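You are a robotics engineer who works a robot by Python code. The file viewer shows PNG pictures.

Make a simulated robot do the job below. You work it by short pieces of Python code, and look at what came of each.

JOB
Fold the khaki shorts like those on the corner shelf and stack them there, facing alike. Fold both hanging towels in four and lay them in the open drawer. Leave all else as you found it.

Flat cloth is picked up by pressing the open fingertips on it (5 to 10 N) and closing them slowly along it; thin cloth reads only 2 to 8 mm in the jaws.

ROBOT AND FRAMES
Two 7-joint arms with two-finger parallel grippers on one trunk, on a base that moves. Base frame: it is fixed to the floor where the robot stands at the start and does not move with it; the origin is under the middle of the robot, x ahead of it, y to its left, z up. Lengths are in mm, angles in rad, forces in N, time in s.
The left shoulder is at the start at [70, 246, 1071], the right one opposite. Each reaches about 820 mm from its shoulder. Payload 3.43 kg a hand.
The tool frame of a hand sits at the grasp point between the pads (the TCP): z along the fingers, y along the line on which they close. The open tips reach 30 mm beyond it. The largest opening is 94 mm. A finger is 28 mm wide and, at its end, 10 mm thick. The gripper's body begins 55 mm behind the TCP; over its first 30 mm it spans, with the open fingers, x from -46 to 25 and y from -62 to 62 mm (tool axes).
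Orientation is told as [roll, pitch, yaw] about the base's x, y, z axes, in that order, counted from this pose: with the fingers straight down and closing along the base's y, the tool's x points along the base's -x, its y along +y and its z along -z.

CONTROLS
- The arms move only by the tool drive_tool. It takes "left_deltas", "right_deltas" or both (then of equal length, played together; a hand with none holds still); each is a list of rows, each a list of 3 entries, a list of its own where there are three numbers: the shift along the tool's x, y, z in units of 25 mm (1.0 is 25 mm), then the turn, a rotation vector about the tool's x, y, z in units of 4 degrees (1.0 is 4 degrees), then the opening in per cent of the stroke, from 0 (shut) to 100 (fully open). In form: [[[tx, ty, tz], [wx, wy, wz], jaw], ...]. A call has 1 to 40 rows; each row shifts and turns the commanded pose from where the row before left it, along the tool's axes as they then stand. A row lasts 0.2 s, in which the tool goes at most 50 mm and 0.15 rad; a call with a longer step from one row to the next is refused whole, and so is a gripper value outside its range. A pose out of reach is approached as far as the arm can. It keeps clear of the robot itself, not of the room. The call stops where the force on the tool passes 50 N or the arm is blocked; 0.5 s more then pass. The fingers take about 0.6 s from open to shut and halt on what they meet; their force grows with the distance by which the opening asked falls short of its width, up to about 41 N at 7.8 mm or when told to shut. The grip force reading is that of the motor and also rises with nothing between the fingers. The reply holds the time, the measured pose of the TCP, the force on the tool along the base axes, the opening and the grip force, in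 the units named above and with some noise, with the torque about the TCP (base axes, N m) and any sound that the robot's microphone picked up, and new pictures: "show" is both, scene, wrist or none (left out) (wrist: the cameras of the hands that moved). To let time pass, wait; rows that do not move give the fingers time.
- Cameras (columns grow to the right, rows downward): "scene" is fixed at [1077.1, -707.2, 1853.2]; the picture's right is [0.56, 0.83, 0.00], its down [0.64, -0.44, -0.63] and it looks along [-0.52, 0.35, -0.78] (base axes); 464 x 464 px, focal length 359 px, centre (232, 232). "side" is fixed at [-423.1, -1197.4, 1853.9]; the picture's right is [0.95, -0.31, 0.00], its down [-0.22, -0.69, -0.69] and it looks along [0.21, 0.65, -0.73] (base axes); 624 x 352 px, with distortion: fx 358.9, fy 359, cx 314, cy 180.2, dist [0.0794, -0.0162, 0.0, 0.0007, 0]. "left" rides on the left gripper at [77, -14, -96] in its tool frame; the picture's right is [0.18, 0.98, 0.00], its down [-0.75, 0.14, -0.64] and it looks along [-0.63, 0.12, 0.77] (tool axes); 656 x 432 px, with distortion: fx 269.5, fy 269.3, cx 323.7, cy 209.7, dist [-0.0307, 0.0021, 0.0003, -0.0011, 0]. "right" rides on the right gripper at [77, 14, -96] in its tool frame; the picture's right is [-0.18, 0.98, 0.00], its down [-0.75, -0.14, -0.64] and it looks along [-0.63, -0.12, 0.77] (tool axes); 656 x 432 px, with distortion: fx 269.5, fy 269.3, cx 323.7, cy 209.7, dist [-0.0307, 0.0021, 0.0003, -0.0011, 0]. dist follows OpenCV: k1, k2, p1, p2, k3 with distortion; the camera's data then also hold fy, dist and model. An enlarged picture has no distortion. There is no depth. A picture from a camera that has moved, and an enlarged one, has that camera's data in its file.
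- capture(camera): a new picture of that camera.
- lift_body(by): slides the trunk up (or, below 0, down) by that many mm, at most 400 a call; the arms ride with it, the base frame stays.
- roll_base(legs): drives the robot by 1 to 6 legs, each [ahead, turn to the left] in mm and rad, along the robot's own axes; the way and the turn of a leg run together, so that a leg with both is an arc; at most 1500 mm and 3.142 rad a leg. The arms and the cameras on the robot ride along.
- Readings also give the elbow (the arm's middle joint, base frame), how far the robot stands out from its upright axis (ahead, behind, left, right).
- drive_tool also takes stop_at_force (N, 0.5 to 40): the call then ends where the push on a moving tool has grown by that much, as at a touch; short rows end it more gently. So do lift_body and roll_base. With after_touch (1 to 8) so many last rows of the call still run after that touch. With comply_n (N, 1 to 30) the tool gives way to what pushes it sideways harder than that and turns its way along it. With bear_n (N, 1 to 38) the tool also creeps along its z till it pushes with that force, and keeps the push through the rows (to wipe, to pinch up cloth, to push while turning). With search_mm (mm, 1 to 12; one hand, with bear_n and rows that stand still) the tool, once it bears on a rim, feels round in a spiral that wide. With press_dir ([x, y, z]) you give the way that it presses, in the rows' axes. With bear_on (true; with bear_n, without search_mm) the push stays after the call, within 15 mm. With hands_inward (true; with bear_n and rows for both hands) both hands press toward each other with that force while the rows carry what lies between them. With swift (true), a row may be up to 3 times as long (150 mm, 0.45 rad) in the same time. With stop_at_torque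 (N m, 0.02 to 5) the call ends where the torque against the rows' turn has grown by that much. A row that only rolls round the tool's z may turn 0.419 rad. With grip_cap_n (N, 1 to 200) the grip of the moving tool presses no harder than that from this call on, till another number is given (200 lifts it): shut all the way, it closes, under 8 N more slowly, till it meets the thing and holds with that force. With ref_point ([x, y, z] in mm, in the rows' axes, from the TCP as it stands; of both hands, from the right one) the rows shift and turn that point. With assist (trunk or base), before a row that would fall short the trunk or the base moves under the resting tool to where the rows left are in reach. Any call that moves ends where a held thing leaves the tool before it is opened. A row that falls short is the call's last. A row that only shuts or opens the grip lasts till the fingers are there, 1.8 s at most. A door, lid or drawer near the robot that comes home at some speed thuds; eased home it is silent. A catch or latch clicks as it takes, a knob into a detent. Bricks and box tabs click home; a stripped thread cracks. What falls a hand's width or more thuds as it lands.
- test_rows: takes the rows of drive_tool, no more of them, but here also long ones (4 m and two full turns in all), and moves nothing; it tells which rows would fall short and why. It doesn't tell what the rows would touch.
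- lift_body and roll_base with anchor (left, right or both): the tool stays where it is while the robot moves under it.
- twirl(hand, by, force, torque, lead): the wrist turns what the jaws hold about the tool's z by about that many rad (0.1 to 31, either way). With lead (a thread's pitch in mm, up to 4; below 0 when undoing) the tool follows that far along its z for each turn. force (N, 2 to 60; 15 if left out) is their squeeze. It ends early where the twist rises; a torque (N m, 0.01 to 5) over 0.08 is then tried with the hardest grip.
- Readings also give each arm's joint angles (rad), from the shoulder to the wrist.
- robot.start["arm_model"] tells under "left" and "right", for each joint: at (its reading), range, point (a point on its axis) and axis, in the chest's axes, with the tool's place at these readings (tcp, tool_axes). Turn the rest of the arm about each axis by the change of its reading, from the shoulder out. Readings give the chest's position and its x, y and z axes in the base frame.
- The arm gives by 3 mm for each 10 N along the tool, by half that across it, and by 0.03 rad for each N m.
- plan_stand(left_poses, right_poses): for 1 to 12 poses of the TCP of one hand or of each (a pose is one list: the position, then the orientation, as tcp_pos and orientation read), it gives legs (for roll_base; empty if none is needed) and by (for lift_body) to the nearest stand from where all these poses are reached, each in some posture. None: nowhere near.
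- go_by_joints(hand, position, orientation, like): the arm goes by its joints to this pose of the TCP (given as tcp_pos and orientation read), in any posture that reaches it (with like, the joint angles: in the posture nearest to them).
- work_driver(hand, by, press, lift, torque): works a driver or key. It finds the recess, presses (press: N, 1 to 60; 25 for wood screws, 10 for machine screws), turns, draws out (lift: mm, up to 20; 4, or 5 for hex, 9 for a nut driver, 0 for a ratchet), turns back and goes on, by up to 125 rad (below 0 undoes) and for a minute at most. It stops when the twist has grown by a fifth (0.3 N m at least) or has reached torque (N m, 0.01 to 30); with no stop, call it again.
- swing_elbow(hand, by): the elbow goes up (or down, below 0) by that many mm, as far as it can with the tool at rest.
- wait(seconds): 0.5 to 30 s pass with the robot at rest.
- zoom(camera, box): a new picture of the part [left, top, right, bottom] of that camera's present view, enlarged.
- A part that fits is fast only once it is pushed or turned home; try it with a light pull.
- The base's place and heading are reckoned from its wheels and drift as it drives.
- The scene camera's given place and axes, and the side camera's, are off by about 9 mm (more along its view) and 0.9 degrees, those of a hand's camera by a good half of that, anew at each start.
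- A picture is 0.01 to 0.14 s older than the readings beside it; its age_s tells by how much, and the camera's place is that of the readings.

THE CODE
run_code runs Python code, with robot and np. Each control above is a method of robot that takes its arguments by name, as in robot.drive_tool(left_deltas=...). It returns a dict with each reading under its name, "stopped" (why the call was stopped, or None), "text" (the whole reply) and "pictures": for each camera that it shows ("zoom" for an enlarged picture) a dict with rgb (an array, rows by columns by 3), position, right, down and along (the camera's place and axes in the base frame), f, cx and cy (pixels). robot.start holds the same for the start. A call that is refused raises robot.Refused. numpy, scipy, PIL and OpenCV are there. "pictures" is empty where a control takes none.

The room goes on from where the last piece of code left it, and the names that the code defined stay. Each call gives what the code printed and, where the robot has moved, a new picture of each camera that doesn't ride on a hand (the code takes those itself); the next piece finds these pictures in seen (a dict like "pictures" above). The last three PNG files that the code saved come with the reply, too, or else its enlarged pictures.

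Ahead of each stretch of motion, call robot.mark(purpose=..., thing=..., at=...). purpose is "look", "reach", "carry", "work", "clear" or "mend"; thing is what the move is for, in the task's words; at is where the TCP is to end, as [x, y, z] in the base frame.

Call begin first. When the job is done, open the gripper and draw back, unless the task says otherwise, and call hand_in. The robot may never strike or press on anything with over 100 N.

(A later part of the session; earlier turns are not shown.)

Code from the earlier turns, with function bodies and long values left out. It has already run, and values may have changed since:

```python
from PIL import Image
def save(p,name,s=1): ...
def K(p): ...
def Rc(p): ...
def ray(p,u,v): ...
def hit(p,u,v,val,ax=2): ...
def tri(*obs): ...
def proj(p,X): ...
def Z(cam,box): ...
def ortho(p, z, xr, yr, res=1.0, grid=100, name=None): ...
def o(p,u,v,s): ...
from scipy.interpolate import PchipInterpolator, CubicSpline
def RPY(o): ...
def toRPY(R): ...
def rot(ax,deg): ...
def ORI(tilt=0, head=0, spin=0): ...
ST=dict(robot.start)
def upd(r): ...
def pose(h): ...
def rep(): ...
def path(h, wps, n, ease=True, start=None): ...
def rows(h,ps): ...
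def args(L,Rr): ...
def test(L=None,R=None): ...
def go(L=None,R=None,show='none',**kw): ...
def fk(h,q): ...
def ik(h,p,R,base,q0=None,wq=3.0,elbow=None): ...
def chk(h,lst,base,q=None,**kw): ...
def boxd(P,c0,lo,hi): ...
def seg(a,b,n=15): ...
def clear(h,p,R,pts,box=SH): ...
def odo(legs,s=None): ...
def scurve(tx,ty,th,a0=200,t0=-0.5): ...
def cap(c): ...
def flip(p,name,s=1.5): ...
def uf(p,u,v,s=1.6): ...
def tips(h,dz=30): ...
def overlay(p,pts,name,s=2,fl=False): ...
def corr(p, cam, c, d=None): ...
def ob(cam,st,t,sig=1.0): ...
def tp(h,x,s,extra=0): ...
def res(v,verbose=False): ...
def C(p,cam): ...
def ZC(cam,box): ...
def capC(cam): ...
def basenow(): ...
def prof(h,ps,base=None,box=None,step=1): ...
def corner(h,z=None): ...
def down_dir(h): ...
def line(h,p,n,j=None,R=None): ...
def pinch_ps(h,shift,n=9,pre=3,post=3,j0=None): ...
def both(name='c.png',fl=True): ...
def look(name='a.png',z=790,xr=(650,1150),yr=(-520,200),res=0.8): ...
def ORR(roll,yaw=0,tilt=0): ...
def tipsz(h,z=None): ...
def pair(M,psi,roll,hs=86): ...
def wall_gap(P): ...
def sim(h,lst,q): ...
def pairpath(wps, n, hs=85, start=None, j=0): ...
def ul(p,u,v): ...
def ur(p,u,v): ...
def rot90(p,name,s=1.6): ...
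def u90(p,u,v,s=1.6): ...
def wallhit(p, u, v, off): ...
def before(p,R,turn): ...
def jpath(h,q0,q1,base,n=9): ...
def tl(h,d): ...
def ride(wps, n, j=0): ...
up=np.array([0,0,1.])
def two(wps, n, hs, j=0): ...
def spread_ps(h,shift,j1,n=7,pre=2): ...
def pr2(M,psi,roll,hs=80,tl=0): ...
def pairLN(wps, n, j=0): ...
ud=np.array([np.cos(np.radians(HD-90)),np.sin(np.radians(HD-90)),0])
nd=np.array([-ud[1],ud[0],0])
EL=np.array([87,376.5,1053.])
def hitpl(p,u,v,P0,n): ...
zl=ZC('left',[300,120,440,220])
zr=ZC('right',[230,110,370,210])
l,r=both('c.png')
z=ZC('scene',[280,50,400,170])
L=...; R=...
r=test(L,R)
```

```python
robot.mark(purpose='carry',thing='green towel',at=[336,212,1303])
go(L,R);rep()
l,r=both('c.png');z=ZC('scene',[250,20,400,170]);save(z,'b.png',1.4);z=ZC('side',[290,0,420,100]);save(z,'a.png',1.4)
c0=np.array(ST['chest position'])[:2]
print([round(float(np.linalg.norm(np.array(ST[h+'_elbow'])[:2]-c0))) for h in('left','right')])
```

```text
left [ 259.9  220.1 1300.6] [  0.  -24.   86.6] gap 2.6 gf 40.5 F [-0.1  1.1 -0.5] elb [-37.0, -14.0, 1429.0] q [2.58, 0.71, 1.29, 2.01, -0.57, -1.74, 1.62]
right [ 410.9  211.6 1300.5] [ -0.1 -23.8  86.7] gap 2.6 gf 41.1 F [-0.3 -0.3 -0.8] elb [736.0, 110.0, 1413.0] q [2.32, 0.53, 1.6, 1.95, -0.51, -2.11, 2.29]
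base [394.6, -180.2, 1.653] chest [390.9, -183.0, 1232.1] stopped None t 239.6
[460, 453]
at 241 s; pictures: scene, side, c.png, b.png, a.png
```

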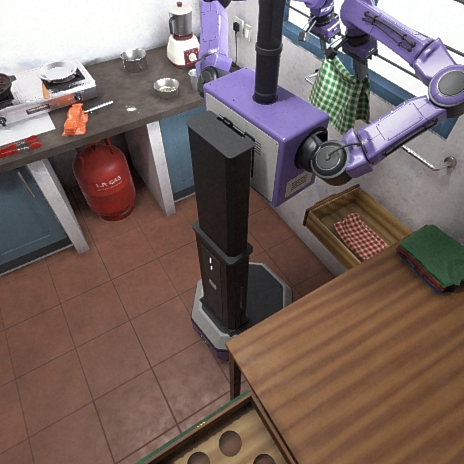

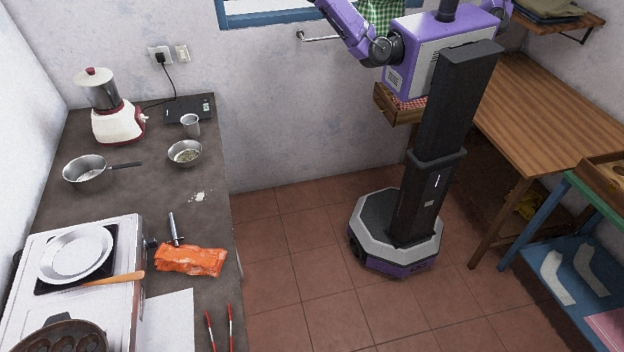

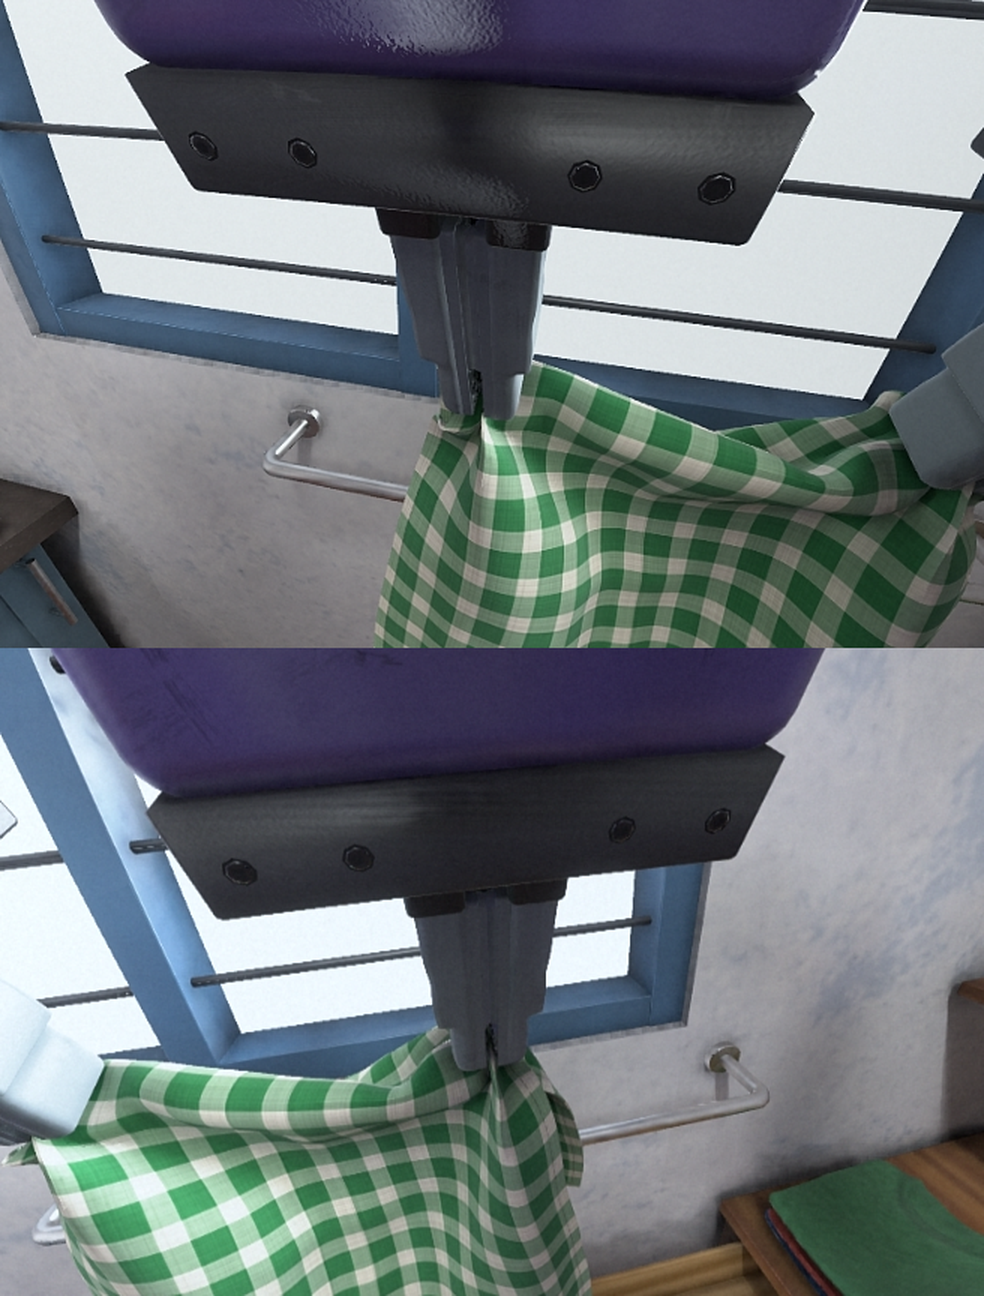

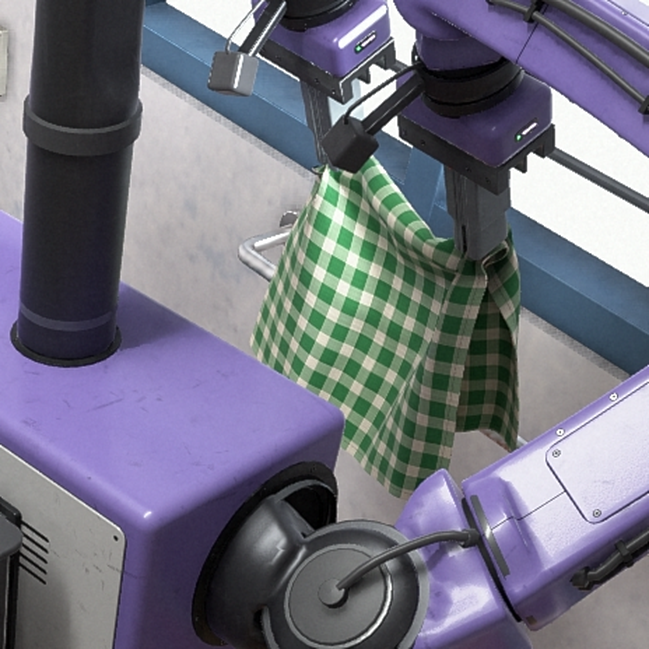

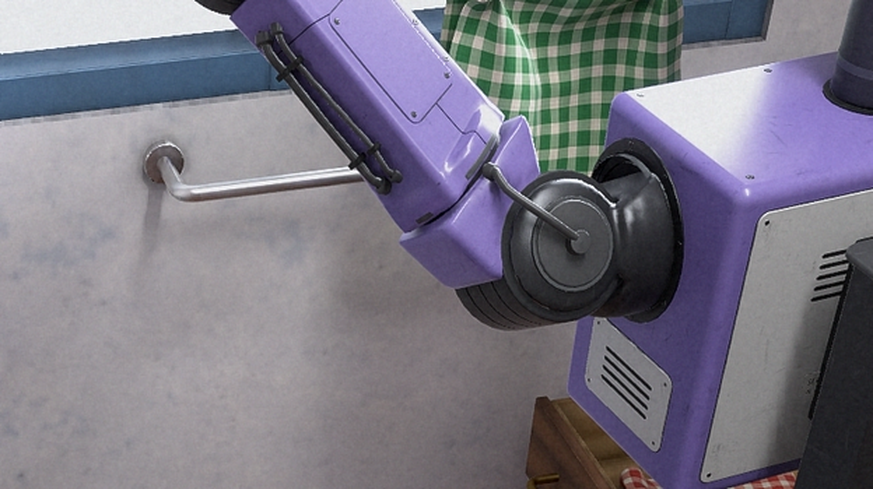

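```python
robot.mark(purpose='carry',thing='green towel',at=[1055,-200,1040])
r=upd(robot.roll_base(legs=[[0,-1.544]]));rep()
hs=np.linalg.norm(pose('left')[0]-pose('right')[0])/2;print(hs)
def two2(wps,n,j=0):
    # wps: (t, middle, heading, tilt, half separation)
    pl,Rl=pose('left');pr,Rr_=pose('right');d=pl-pr;h0=np.degrees(np.arctan2(d[1],d[0]))-90;z=Rl[:,2]
    t0=np.degrees(np.arctan2(z@[np.cos(np.radians(h0)),np.sin(np.radians(h0)),0],-z[2]))
    ts=np.array([0]+[w[0] for w in wps],float);V=np.array([list((pl+pr)/2)+[h0,t0,np.linalg.norm(d)/2]]+[list(w[1])+list(w[2:5]) for w in wps],float)
    a=min(0.25,3/n);uu=np.linspace(0,1,1001);v=np.minimum(1,np.minimum(uu,1-uu)/a+0.15);s=np.cumsum(v);s=(s-s[0])/(s[-1]-s[0]);u=np.interp(np.arange(1,n+1)/n,uu,s)
    X=PchipInterpolator(ts/ts[-1],V)(np.clip(u,0,1));L=[];Rr=[]
    for x in X:
        R=ORI(x[4],x[3]);L.append((x[:3]+x[5]*R[:,1],R,j));Rr.append((x[:3]-x[5]*R[:,1],R,j))
    return L,Rr
L,R=two2([(0.55,(950,-220,1150),0,25,hs+2.5),(1,(1055,-200,1040),0,28,hs+3.5)],14)
r=test(L,R)
for h,ps in(('left',L),('right',R)): sim(h,[((p,Q),basenow()) for p,Q,j in ps[1::3]],ST[h+'_joint angles'])
```

```text
left [ 796.5  -57.2 1299.7] [  0.  -24.   -4.5] gap 2.3 gf 41.2 F [ 1.1 -0.5 -1. ] elb [566.0, 244.0, 1429.0] q [2.58, 0.71, 1.29, 2.01, -0.57, -1.73, 1.61]
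right [ 785.5 -209.  1300.3] [ -0.1 -23.8  -4.5] gap 2.3 gf 40.7 F [ 0.1  0.  -0.2] elb [679.0, -532.0, 1414.0] q [2.33, 0.53, 1.59, 1.95, -0.51, -2.1, 2.29]
base [393.7, -183.4, 0.073] chest [391.4, -182.7, 1232.1] stopped None t 245.8
76.0996057808449
left_deltas max step 37.4 mm 0.9 deg
right_deltas max step 39.3 mm 0.9 deg
every row is in reach
l [ 821.  -78. 1277.] err 0 [2.5, 0.62, 1.27, 1.96, -0.66, -1.65, 1.63] elb [ 589.  224. 1430.] [389. 372. 262. 437.] wall 122
l [ 892. -126. 1208.] err 0 [2.3, 0.39, 1.21, 1.77, -0.88, -1.49, 1.64] elb [ 650.  167. 1411.] [310. 293. 192. 359.] wall 174
l [ 959. -141. 1141.] err 0 [2.11, 0.25, 1.15, 1.54, -1.05, -1.37, 1.56] elb [ 691.  132. 1370.] [234. 218. 130. 286.] wall 206
l [1020. -135. 1078.] err 0 [1.93, 0.16, 1.11, 1.31, -1.19, -1.24, 1.43] elb [ 717.  109. 1323.] [162. 147.  85. 225.] wall 227
l [1055. -120. 1040.] err 0 [1.82, 0.13, 1.09, 1.15, -1.26, -1.15, 1.33] elb [ 726.  100. 1291.] [117. 103.  65. 192.] wall 235
r [ 813. -231. 1277.] err 0 [2.23, 0.62, 1.59, 2.0, -0.63, -2.08, 2.21] elb [ 688. -553. 1387.] [448. 431. 337. 561.] wall 561
r [ 890. -282. 1208.] err 0 [1.98, 0.79, 1.57, 1.99, -0.96, -1.95, 1.92] elb [ 699. -591. 1322.] [395. 378. 299. 549.] wall 609
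r [ 959. -299. 1141.] err 0 [1.79, 0.78, 1.55, 1.84, -1.24, -1.77, 1.69] elb [ 713. -589. 1281.] [343. 326. 267. 523.] wall 622
r [1020. -294. 1078.] err 0 [1.65, 0.68, 1.52, 1.62, -1.45, -1.58, 1.54] elb [ 734. -563. 1249.] [291. 274. 242. 482.] wall 613
r [1055. -280. 1040.] err 0 [1.57, 0.57, 1.5, 1.45, -1.56, -1.46, 1.46] elb [ 748. -534. 1231.] [256. 239. 223. 448.] wall 596
at 246 s; pictures: scene, side
```

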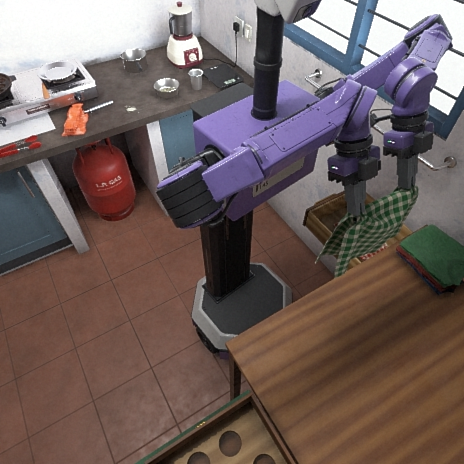

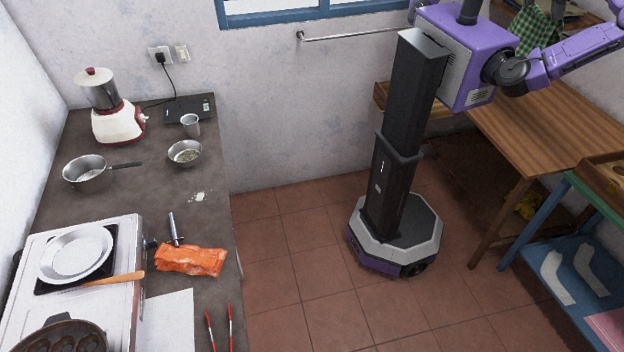

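```python
robot.mark(purpose='carry',thing='green towel',at=[1055,-205,1040])
L,R=two2([(0.55,(950,-215,1150),0,25,hs+2.5),(1,(1055,-205,1040),0,28,hs+3.5)],15)
go(L,R);rep()
l,r=both('c.png');z=ZC('scene',[300,280,460,440]);save(z,'b.png',1.4);z=ZC('side',[490,50,620,160]);save(z,'a.png',1.4)
```

```text
left [1054.9 -125.3 1039.4] [  0.  -28.    0.2] gap 2.3 gf 41.2 F [ 1.4 -0.1 -0.7] elb [727.0, 97.0, 1289.0] q [1.81, 0.12, 1.1, 1.15, -1.27, -1.16, 1.34]
right [1055.2 -284.6 1039.4] [  0.1 -28.   -0.2] gap 2.3 gf 41.0 F [-0.1  0.1  0.6] elb [746.0, -538.0, 1220.0] q [1.52, 0.58, 1.57, 1.45, -1.58, -1.5, 1.46]
base [393.6, -183.4, 0.073] chest [391.7, -183.2, 1231.7] stopped None t 250.0
at 250 s; pictures: scene, side, c.png, b.png, a.png
```

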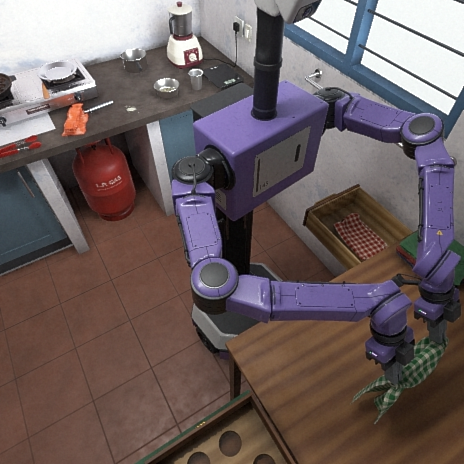

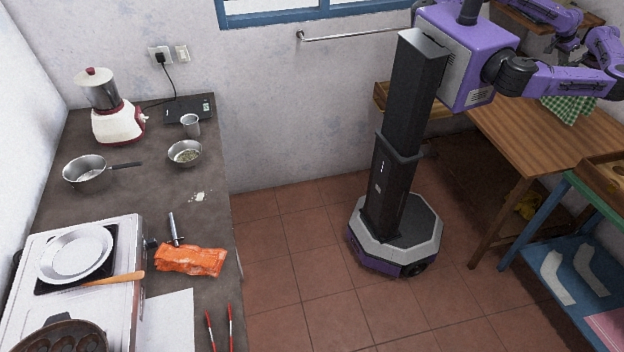

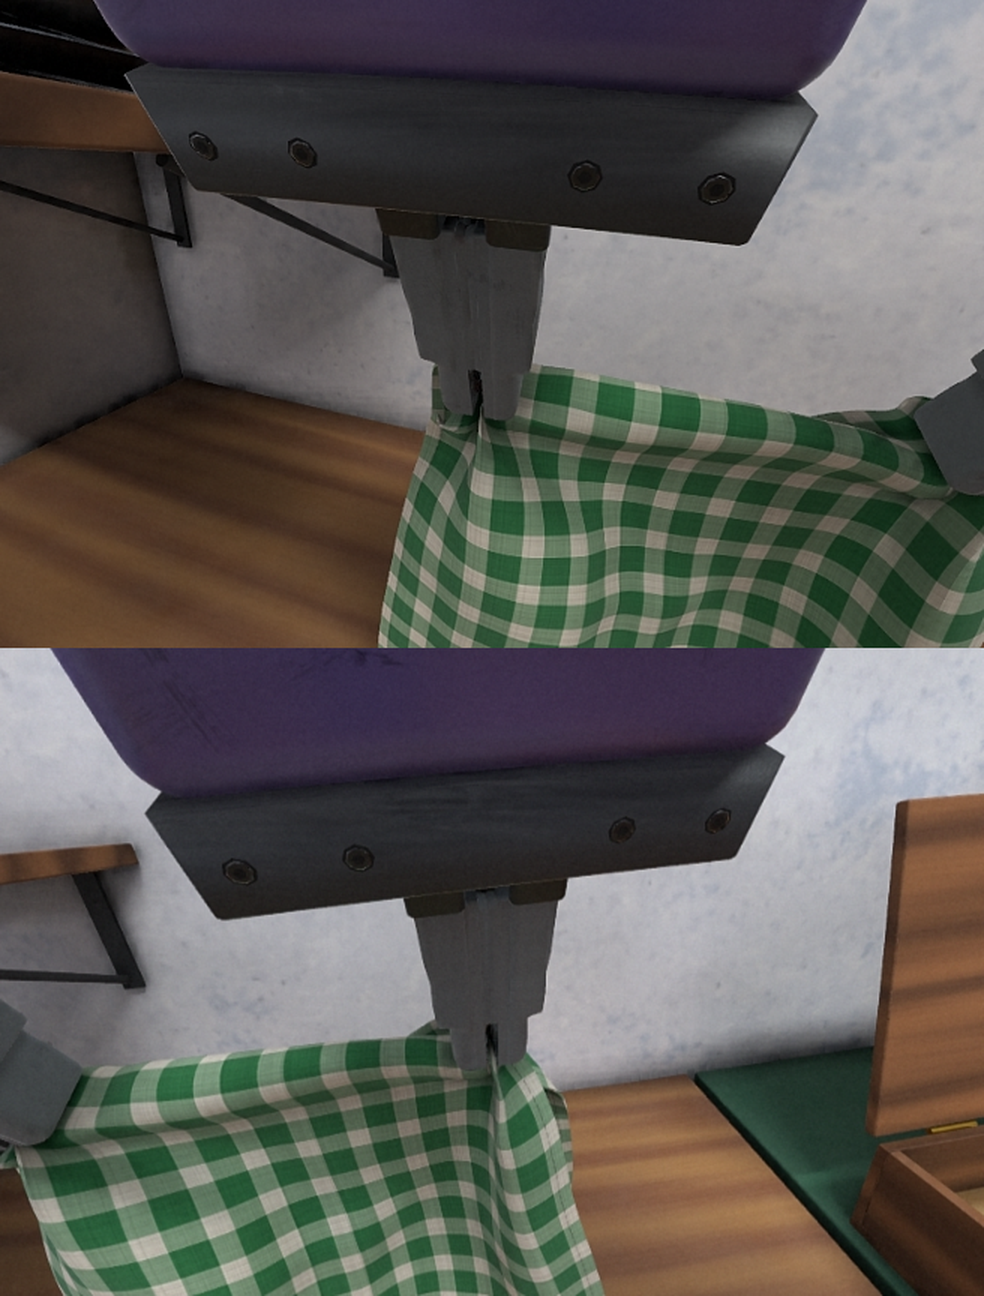

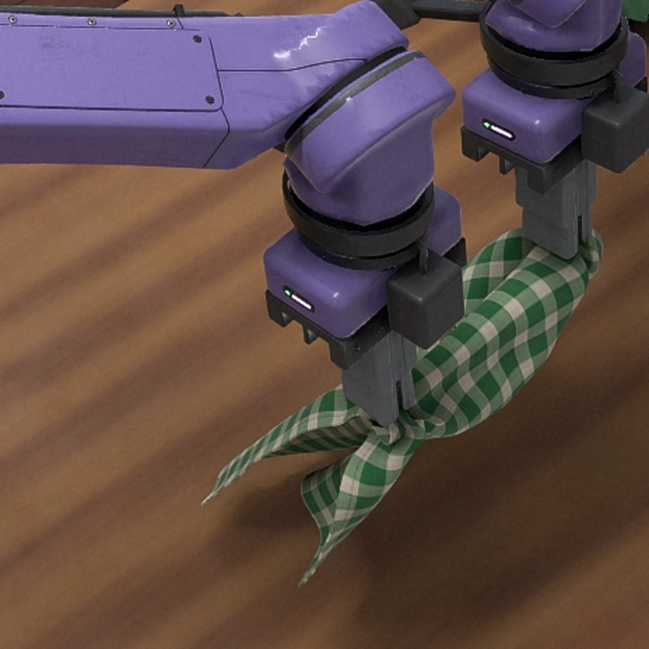

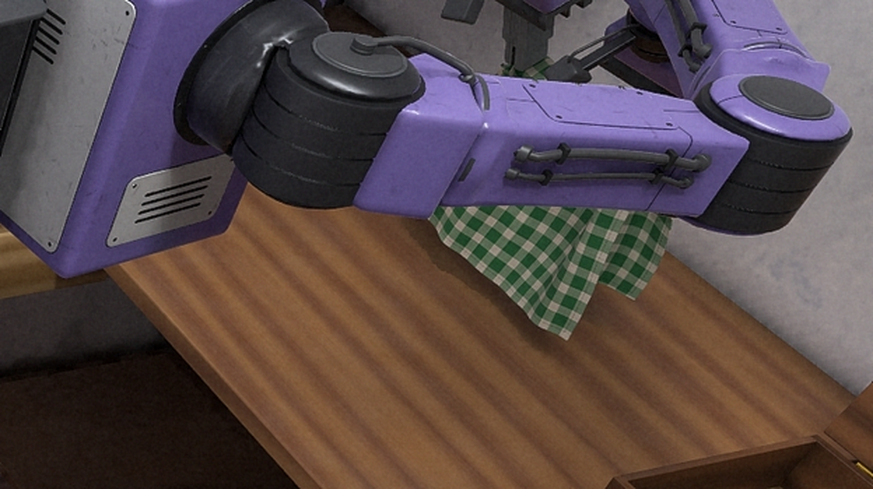

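```python
zs=ZC('scene',[300,280,460,440]);zd=ZC('side',[490,50,620,160])
print(tri(o(zs,203,503,1.4),o(zd,567,338,1.4)),tri(o(zs,301,585,1.4),o(zd,635,300,1.4)))
L,R=two2([(0.18,(1035,-205,1000),0,30,hs+3.5),(0.68,(890,-205,882),0,44,hs+3.5),(1,(812,-205,858),0,46,hs+4)],20)
r=test(L,R)
for h,ps in(('left',L),('right',R)): sim(h,[((p,Q),basenow()) for p,Q,j in ps[3::4]],ST[h+'_joint angles'])
```

```text
(array([1045.8, -328.7,  822.6]), [0.4, 0.4]) (array([1113. , -326.4,  852. ]), [0.4, 0.4])
left_deltas max step 23.9 mm 2.0 deg
right_deltas max step 23.9 mm 2.0 deg
every row is in reach
l [1037. -125. 1004.] err 0 [1.8, 0.15, 1.04, 1.26, -1.4, -1.07, 1.46] elb [ 727.  105. 1283.] [109.  94.  72. 187.] wall 230
l [ 983. -125.  945.] err 0 [1.76, 0.21, 0.97, 1.55, -1.82, -1.04, 1.88] elb [ 726.  125. 1268.] [133. 123. 106. 187.] wall 209
l [ 909. -125.  892.] err 0 [1.63, 0.25, 0.91, 1.8, -2.2, -1.25, 2.33] elb [ 726.  138. 1232.] [194. 202. 182. 195.] wall 197
l [ 850. -125.  866.] err 0 [1.55, 0.25, 0.87, 1.93, -2.31, -1.45, 2.56] elb [ 725.  139. 1207.] [227. 266. 237. 211.] wall 196
l [ 812. -125.  858.] err 0 [1.5, 0.25, 0.85, 2.01, -2.33, -1.59, 2.67] elb [ 723.  138. 1193.] [240. 304. 269. 223.] wall 197
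r [1037. -285. 1004.] err 0 [1.47, 0.62, 1.53, 1.55, -1.71, -1.43, 1.53] elb [ 740. -550. 1205.] [253. 236. 231. 456.] wall 603
r [ 983. -285.  945.] err 0 [1.35, 0.72, 1.46, 1.79, -2.03, -1.38, 1.77] elb [ 722. -575. 1177.] [270. 253. 247. 477.] wall 608
r [ 909. -285.  892.] err 0 [1.19, 0.78, 1.36, 2.01, -2.4, -1.47, 2.08] elb [ 700. -591. 1142.] [322. 305. 294. 502.] wall 615
r [ 850. -285.  866.] err 0 [1.08, 0.8, 1.3, 2.12, -2.57, -1.6, 2.25] elb [ 684. -597. 1119.] [370. 353. 333. 520.] wall 620
r [ 812. -285.  858.] err 0 [1.01, 0.81, 1.27, 2.19, -2.63, -1.7, 2.34] elb [ 674. -600. 1107.] [401. 384. 359. 532.] wall 624
at 250 s; pictures: scene, side, 384_zoom.png, 385_zoom.png
```

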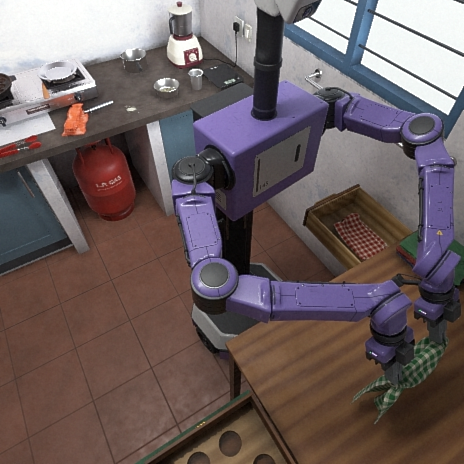

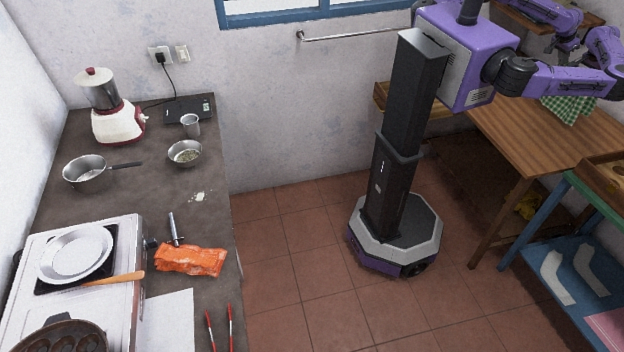

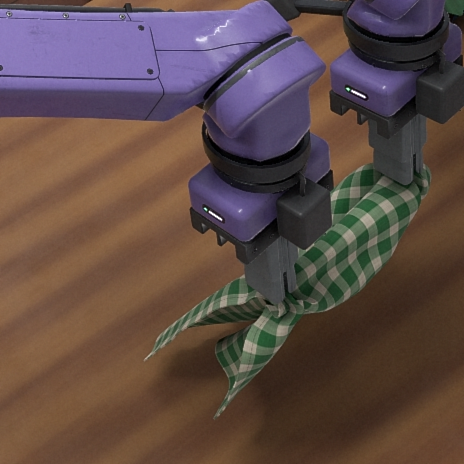

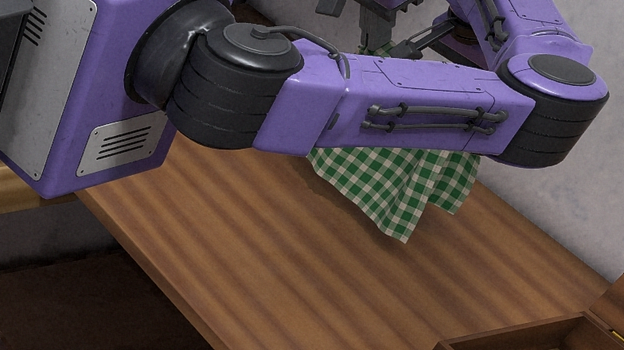

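```python
robot.mark(purpose='work',thing='green towel',at=[812,-205,838])
L,R=two2([(0.18,(1035,-205,1000),0,30,hs+3.5),(0.68,(893,-205,884),0,42,hs+3.5),(1,(812,-205,838),0,43,hs+4)],20)
go(L,R);rep()
l,r=both('c.png');look('b.png',z=790,xr=(650,1100),yr=(-450,50),res=0.5);z=ZC('side',[470,70,574,150]);save(z,'a.png',1.5)
```

```text
left [ 811.6 -123.8  838.5] [ -0.3 -42.8   0.1] gap 2.3 gf 41.3 F [ 0.9  0.  -0.8] elb [731.0, 108.0, 1216.0] q [1.59, 0.14, 0.74, 1.97, -2.29, -1.44, 2.73]
right [ 811.9 -285.4  838.6] [  0.1 -43.    0.1] gap 2.3 gf 40.6 F [1.  0.5 0.7] elb [681.0, -594.0, 1111.0] q [1.05, 0.78, 1.21, 2.14, -2.6, -1.63, 2.35]
base [393.7, -183.4, 0.073] chest [391.5, -183.1, 1231.4] stopped None t 254.8
at 255 s; pictures: scene, side, c.png, b.png, a.png
```

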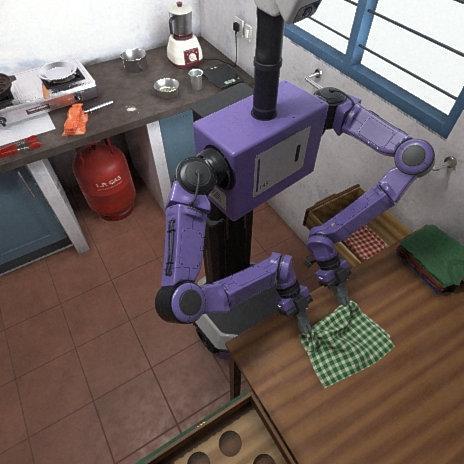

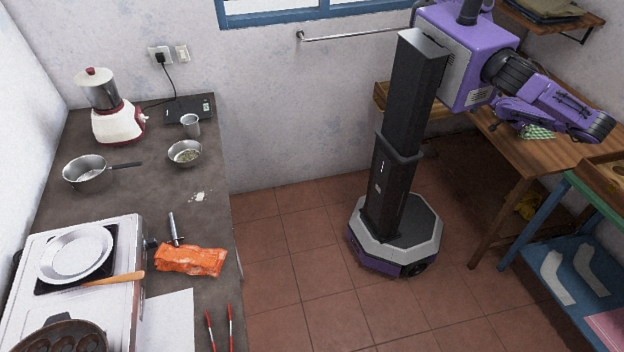

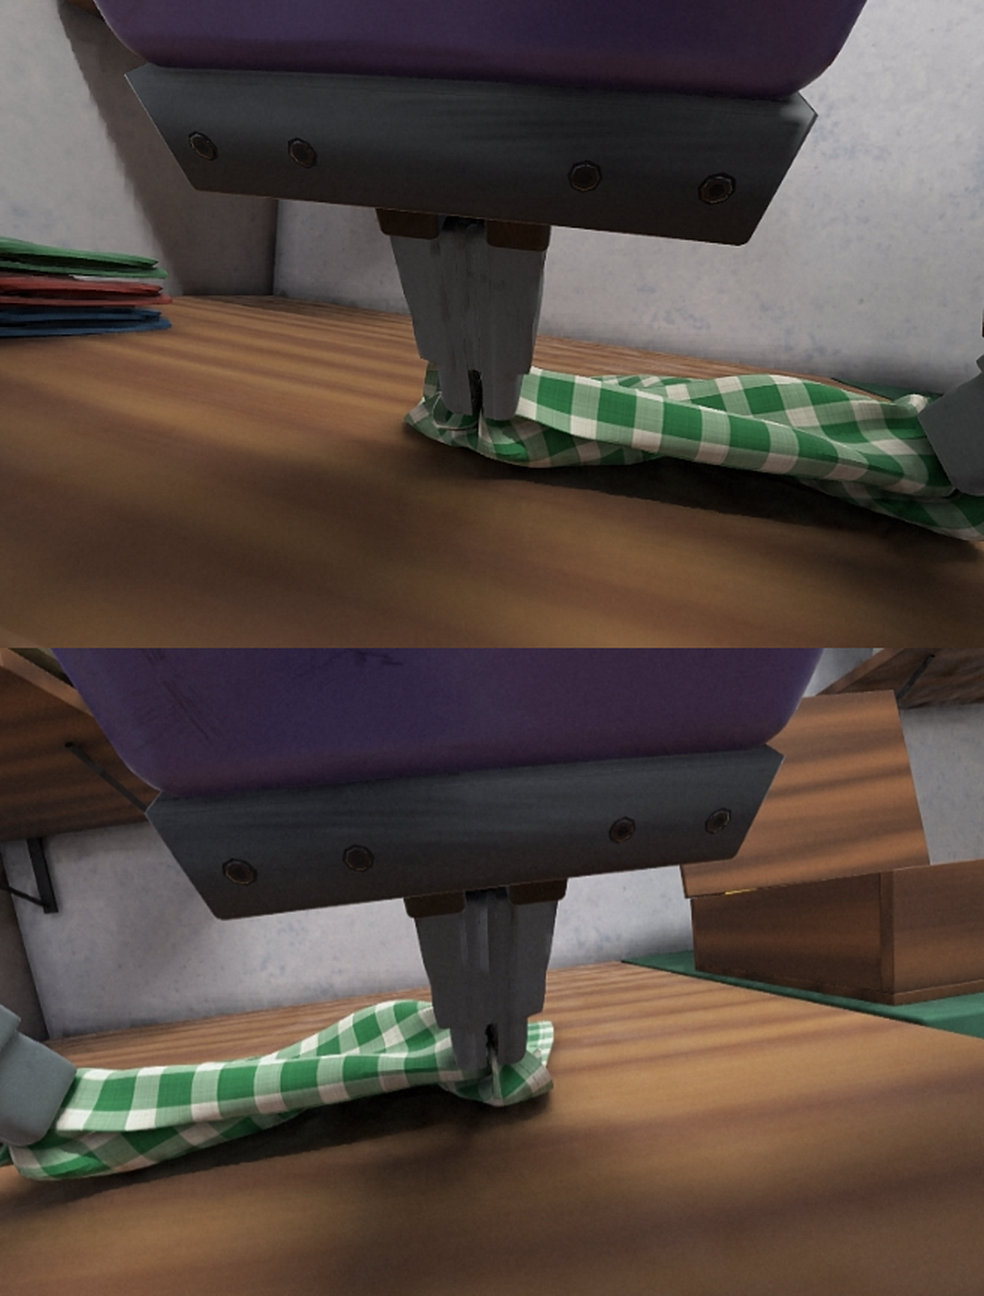

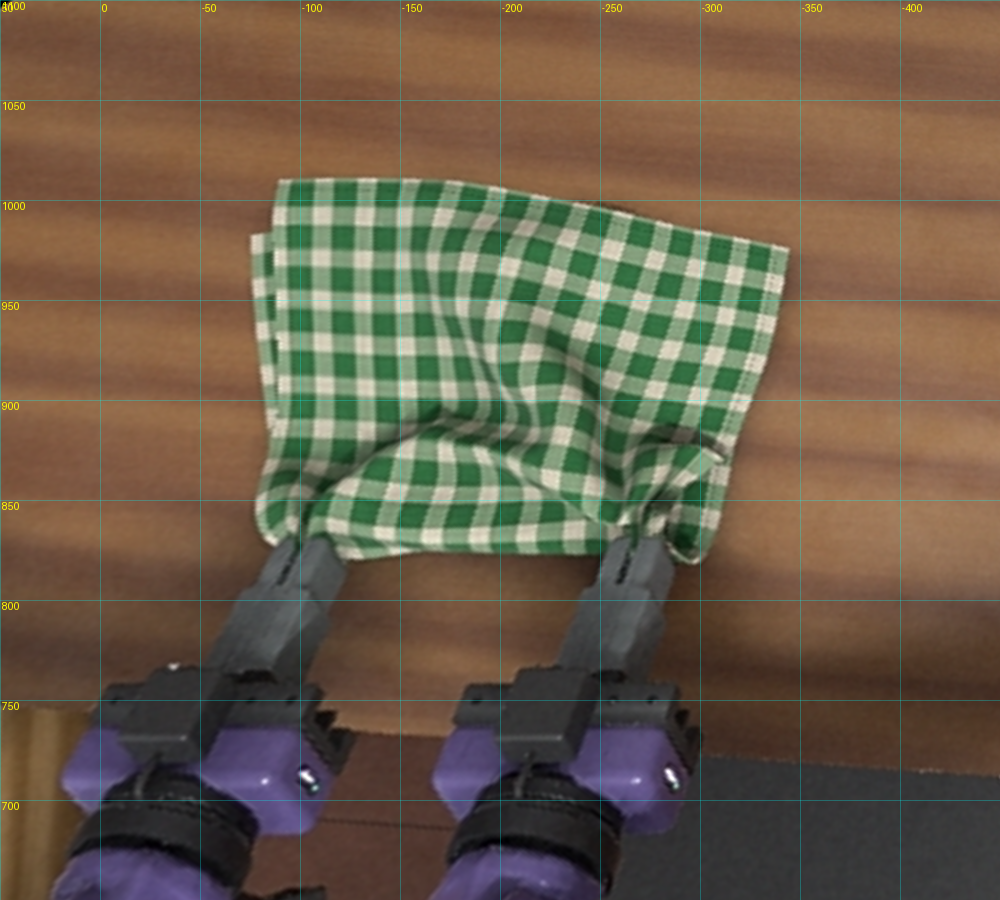

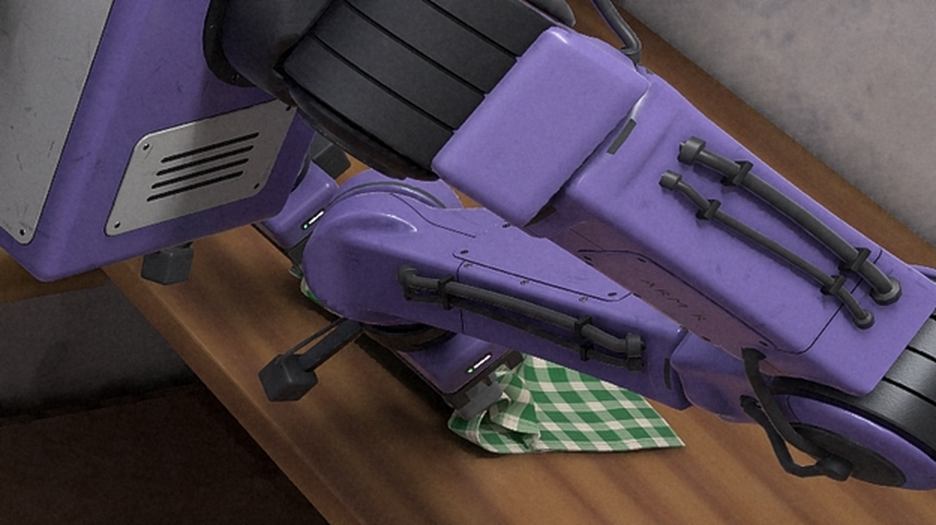

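```python
robot.mark(purpose='work',thing='green towel',at=[793,-205,814])
L,R=two2([(0.6,(798,-205,822),0,41,hs+4.5),(1,(793,-205,814),0,40,hs+4.5)],6)
L+=[L[-1]]*2;R+=[R[-1]]*2
go(L,R);rep()
look('b.png',z=790,xr=(650,1100),yr=(-450,50),res=0.5)
```

```text
left [ 793.4 -124.6  816.4] [  0.3 -40.6  -0.5] gap 2.3 gf 40.8 F [ 3.4 -0.5  5. ] elb [730.0, 105.0, 1199.0] q [1.53, 0.12, 0.73, 1.94, -2.3, -1.44, 2.74]
right [ 793.4 -285.8  815.5] [ -0.3 -40.4   0.1] gap 2.3 gf 41.3 F [1.6 0.4 5.4] elb [680.0, -589.0, 1102.0] q [1.01, 0.76, 1.19, 2.11, -2.61, -1.62, 2.37]
base [393.7, -183.4, 0.073] chest [390.9, -183.1, 1232.2] stopped None t 256.7
at 257 s; pictures: scene, side, b.png
```

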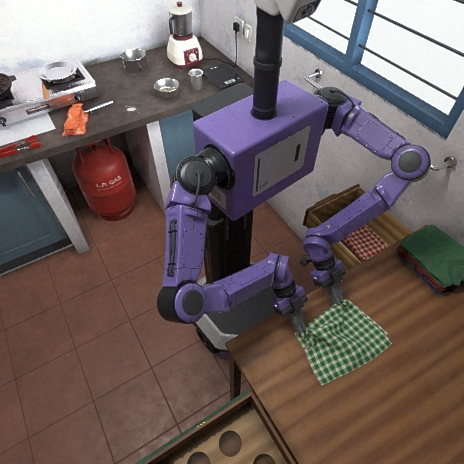

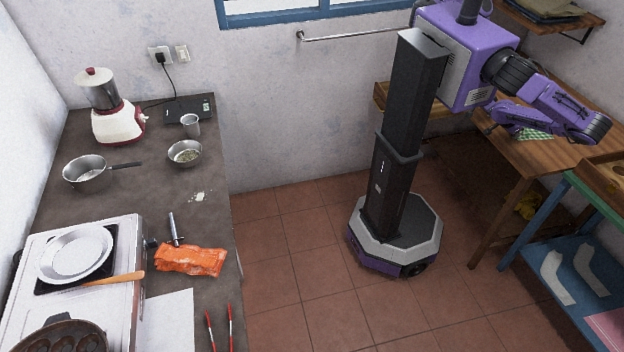

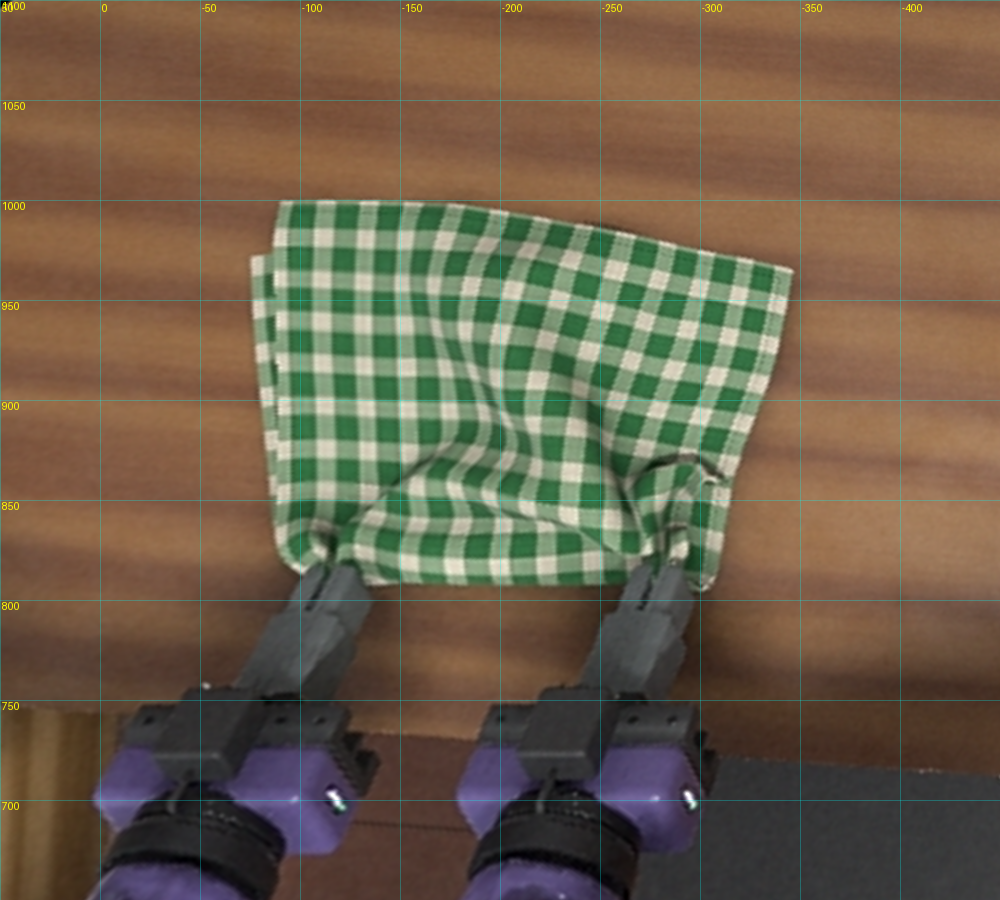

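```python
robot.mark(purpose='work',thing='green towel',at=[793,-205,814])
L=spread_ps('left',[0,20,-1],47,n=7,pre=0);R=spread_ps('right',[0,-20,-1],47,n=7,pre=0)
L+=[L[-1]];R+=[R[-1]]
go(L,R);rep()
l,r=both('c.png');look('b.png',z=790,xr=(650,1100),yr=(-450,50),res=0.5);z=ZC('side',[470,70,574,150]);save(z,'a.png',1.5)
```

```text
left [ 793.6 -104.5  813.2] [  0.2 -40.   -0.4] gap 44.6 gf 0.1 F [ 1.2 -0.1 -1.1] elb [729.0, 119.0, 1203.0] q [1.55, 0.17, 0.69, 1.98, -2.34, -1.41, 2.74]
right [ 792.8 -306.3  813.5] [  0.1 -40.    0. ] gap 44.6 gf 0.1 F [0.2 0.3 0.5] elb [669.0, -607.0, 1109.0] q [1.02, 0.84, 1.17, 2.14, -2.65, -1.55, 2.34]
base [393.7, -183.4, 0.073] chest [391.5, -183.1, 1231.7] stopped None t 258.5
at 259 s; pictures: scene, side, c.png, b.png, a.png
```

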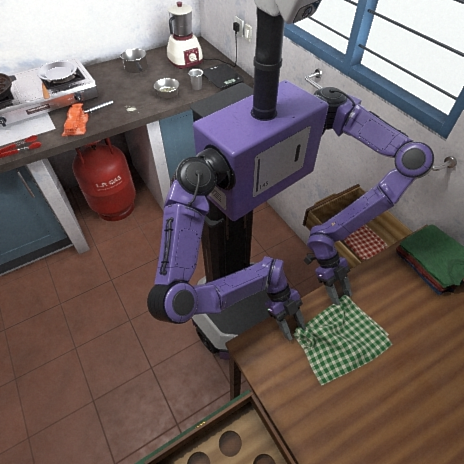

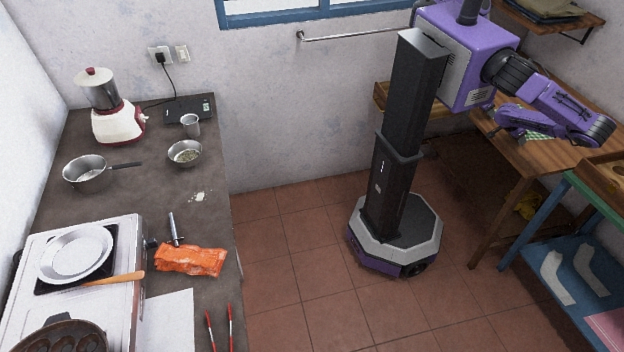

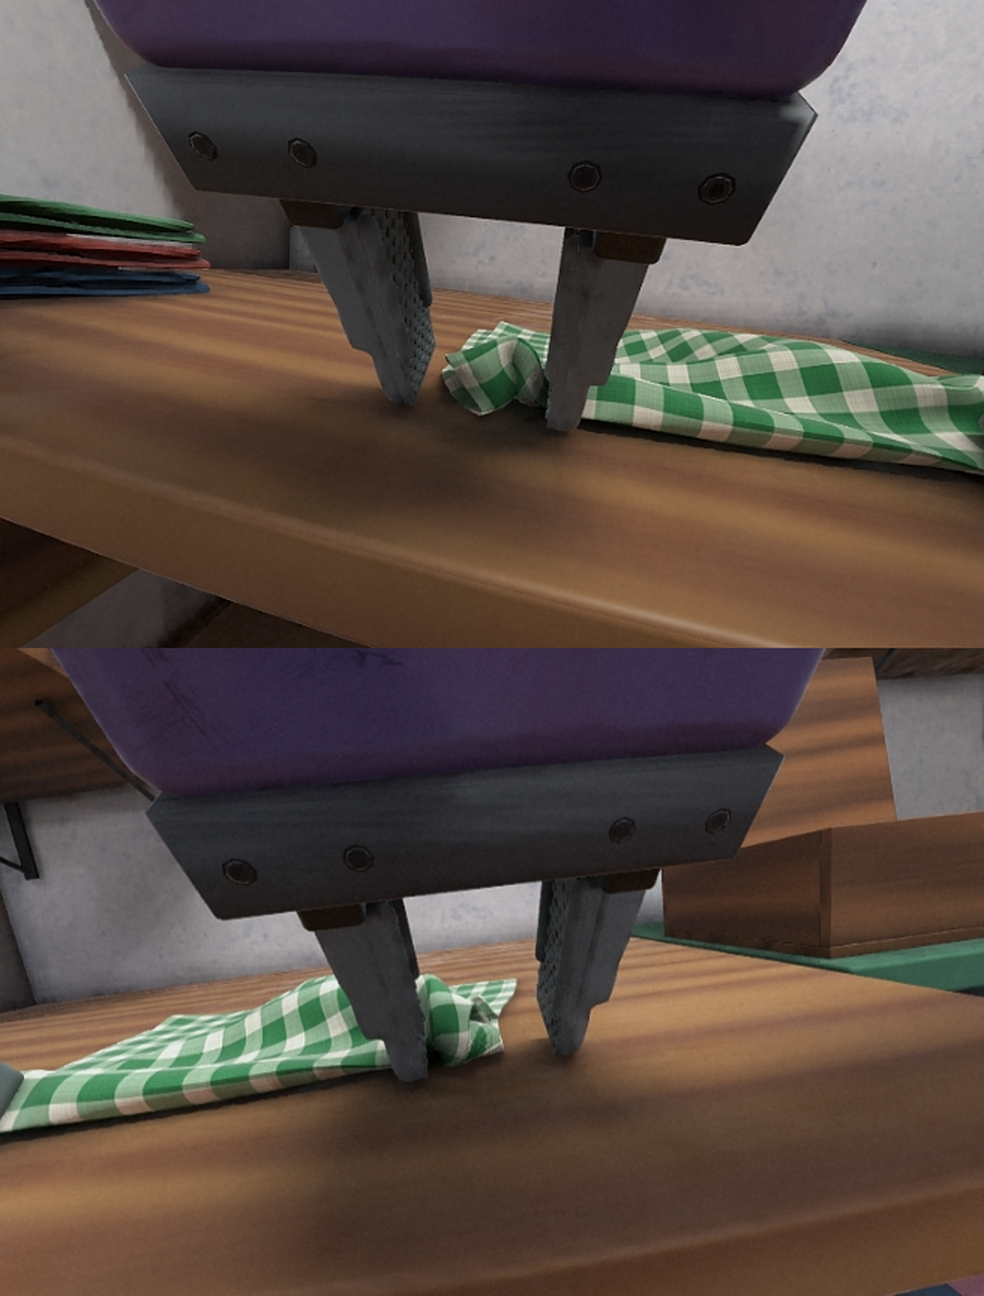

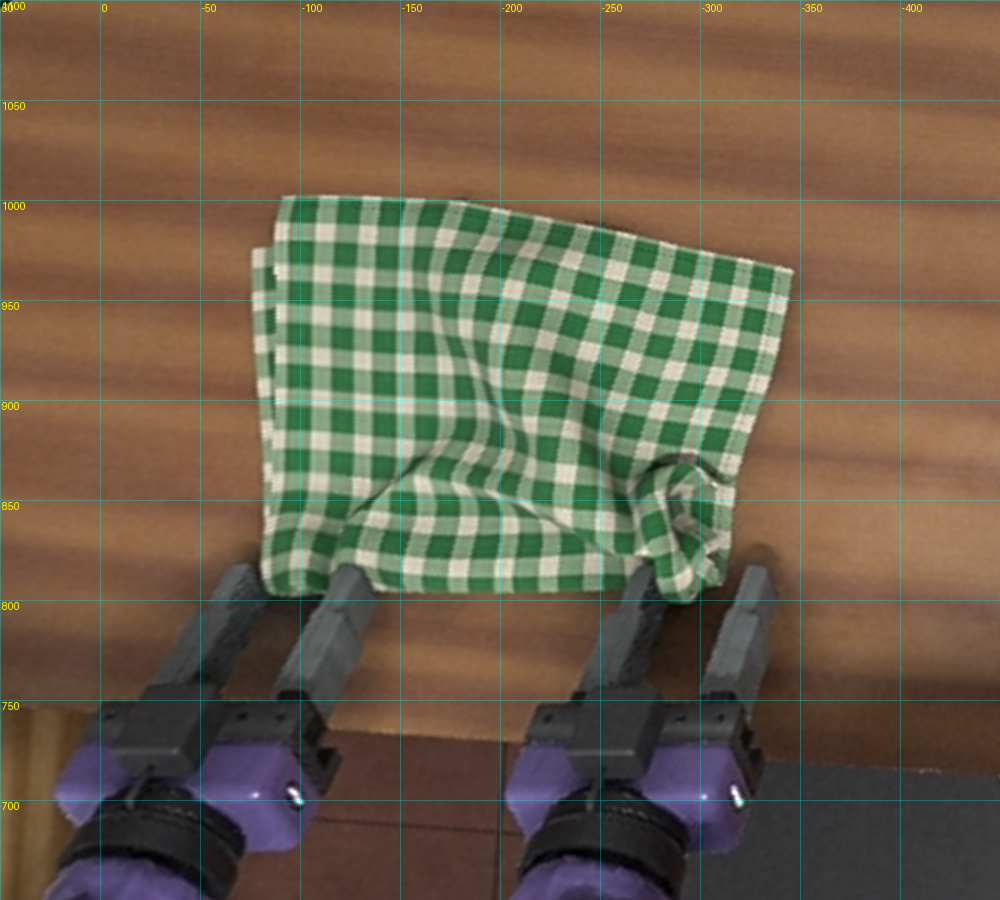

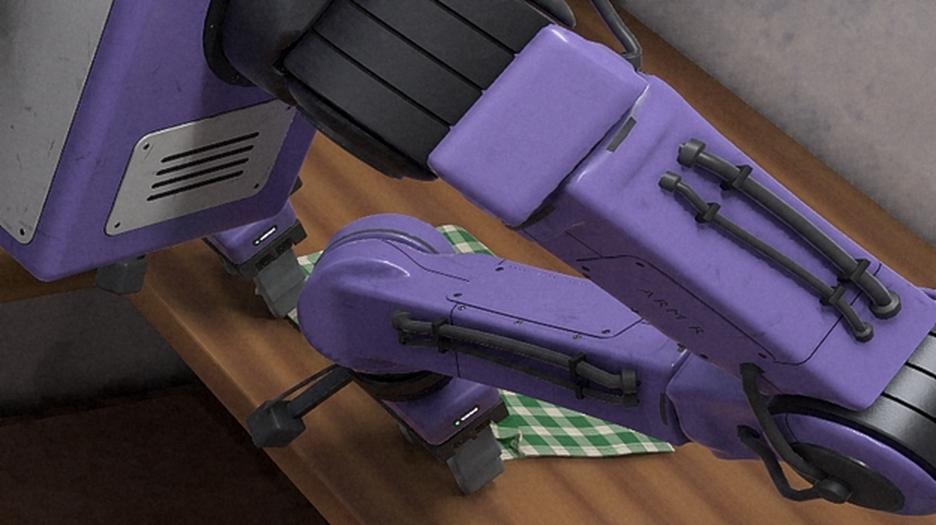

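```python
z1=ZC('scene',[278,305,356,383]);save(z1,'a.png',2)
z2=ZC('right',[270,130,390,220]);Image.fromarray(z2['rgb'][::-1,::-1]).save('b.png')
z3=ZC('left',[270,130,390,220]);Image.fromarray(z3['rgb'][::-1,::-1]).save('c.png')
```

```text
at 259 s; pictures: a.png, b.png, c.png
```

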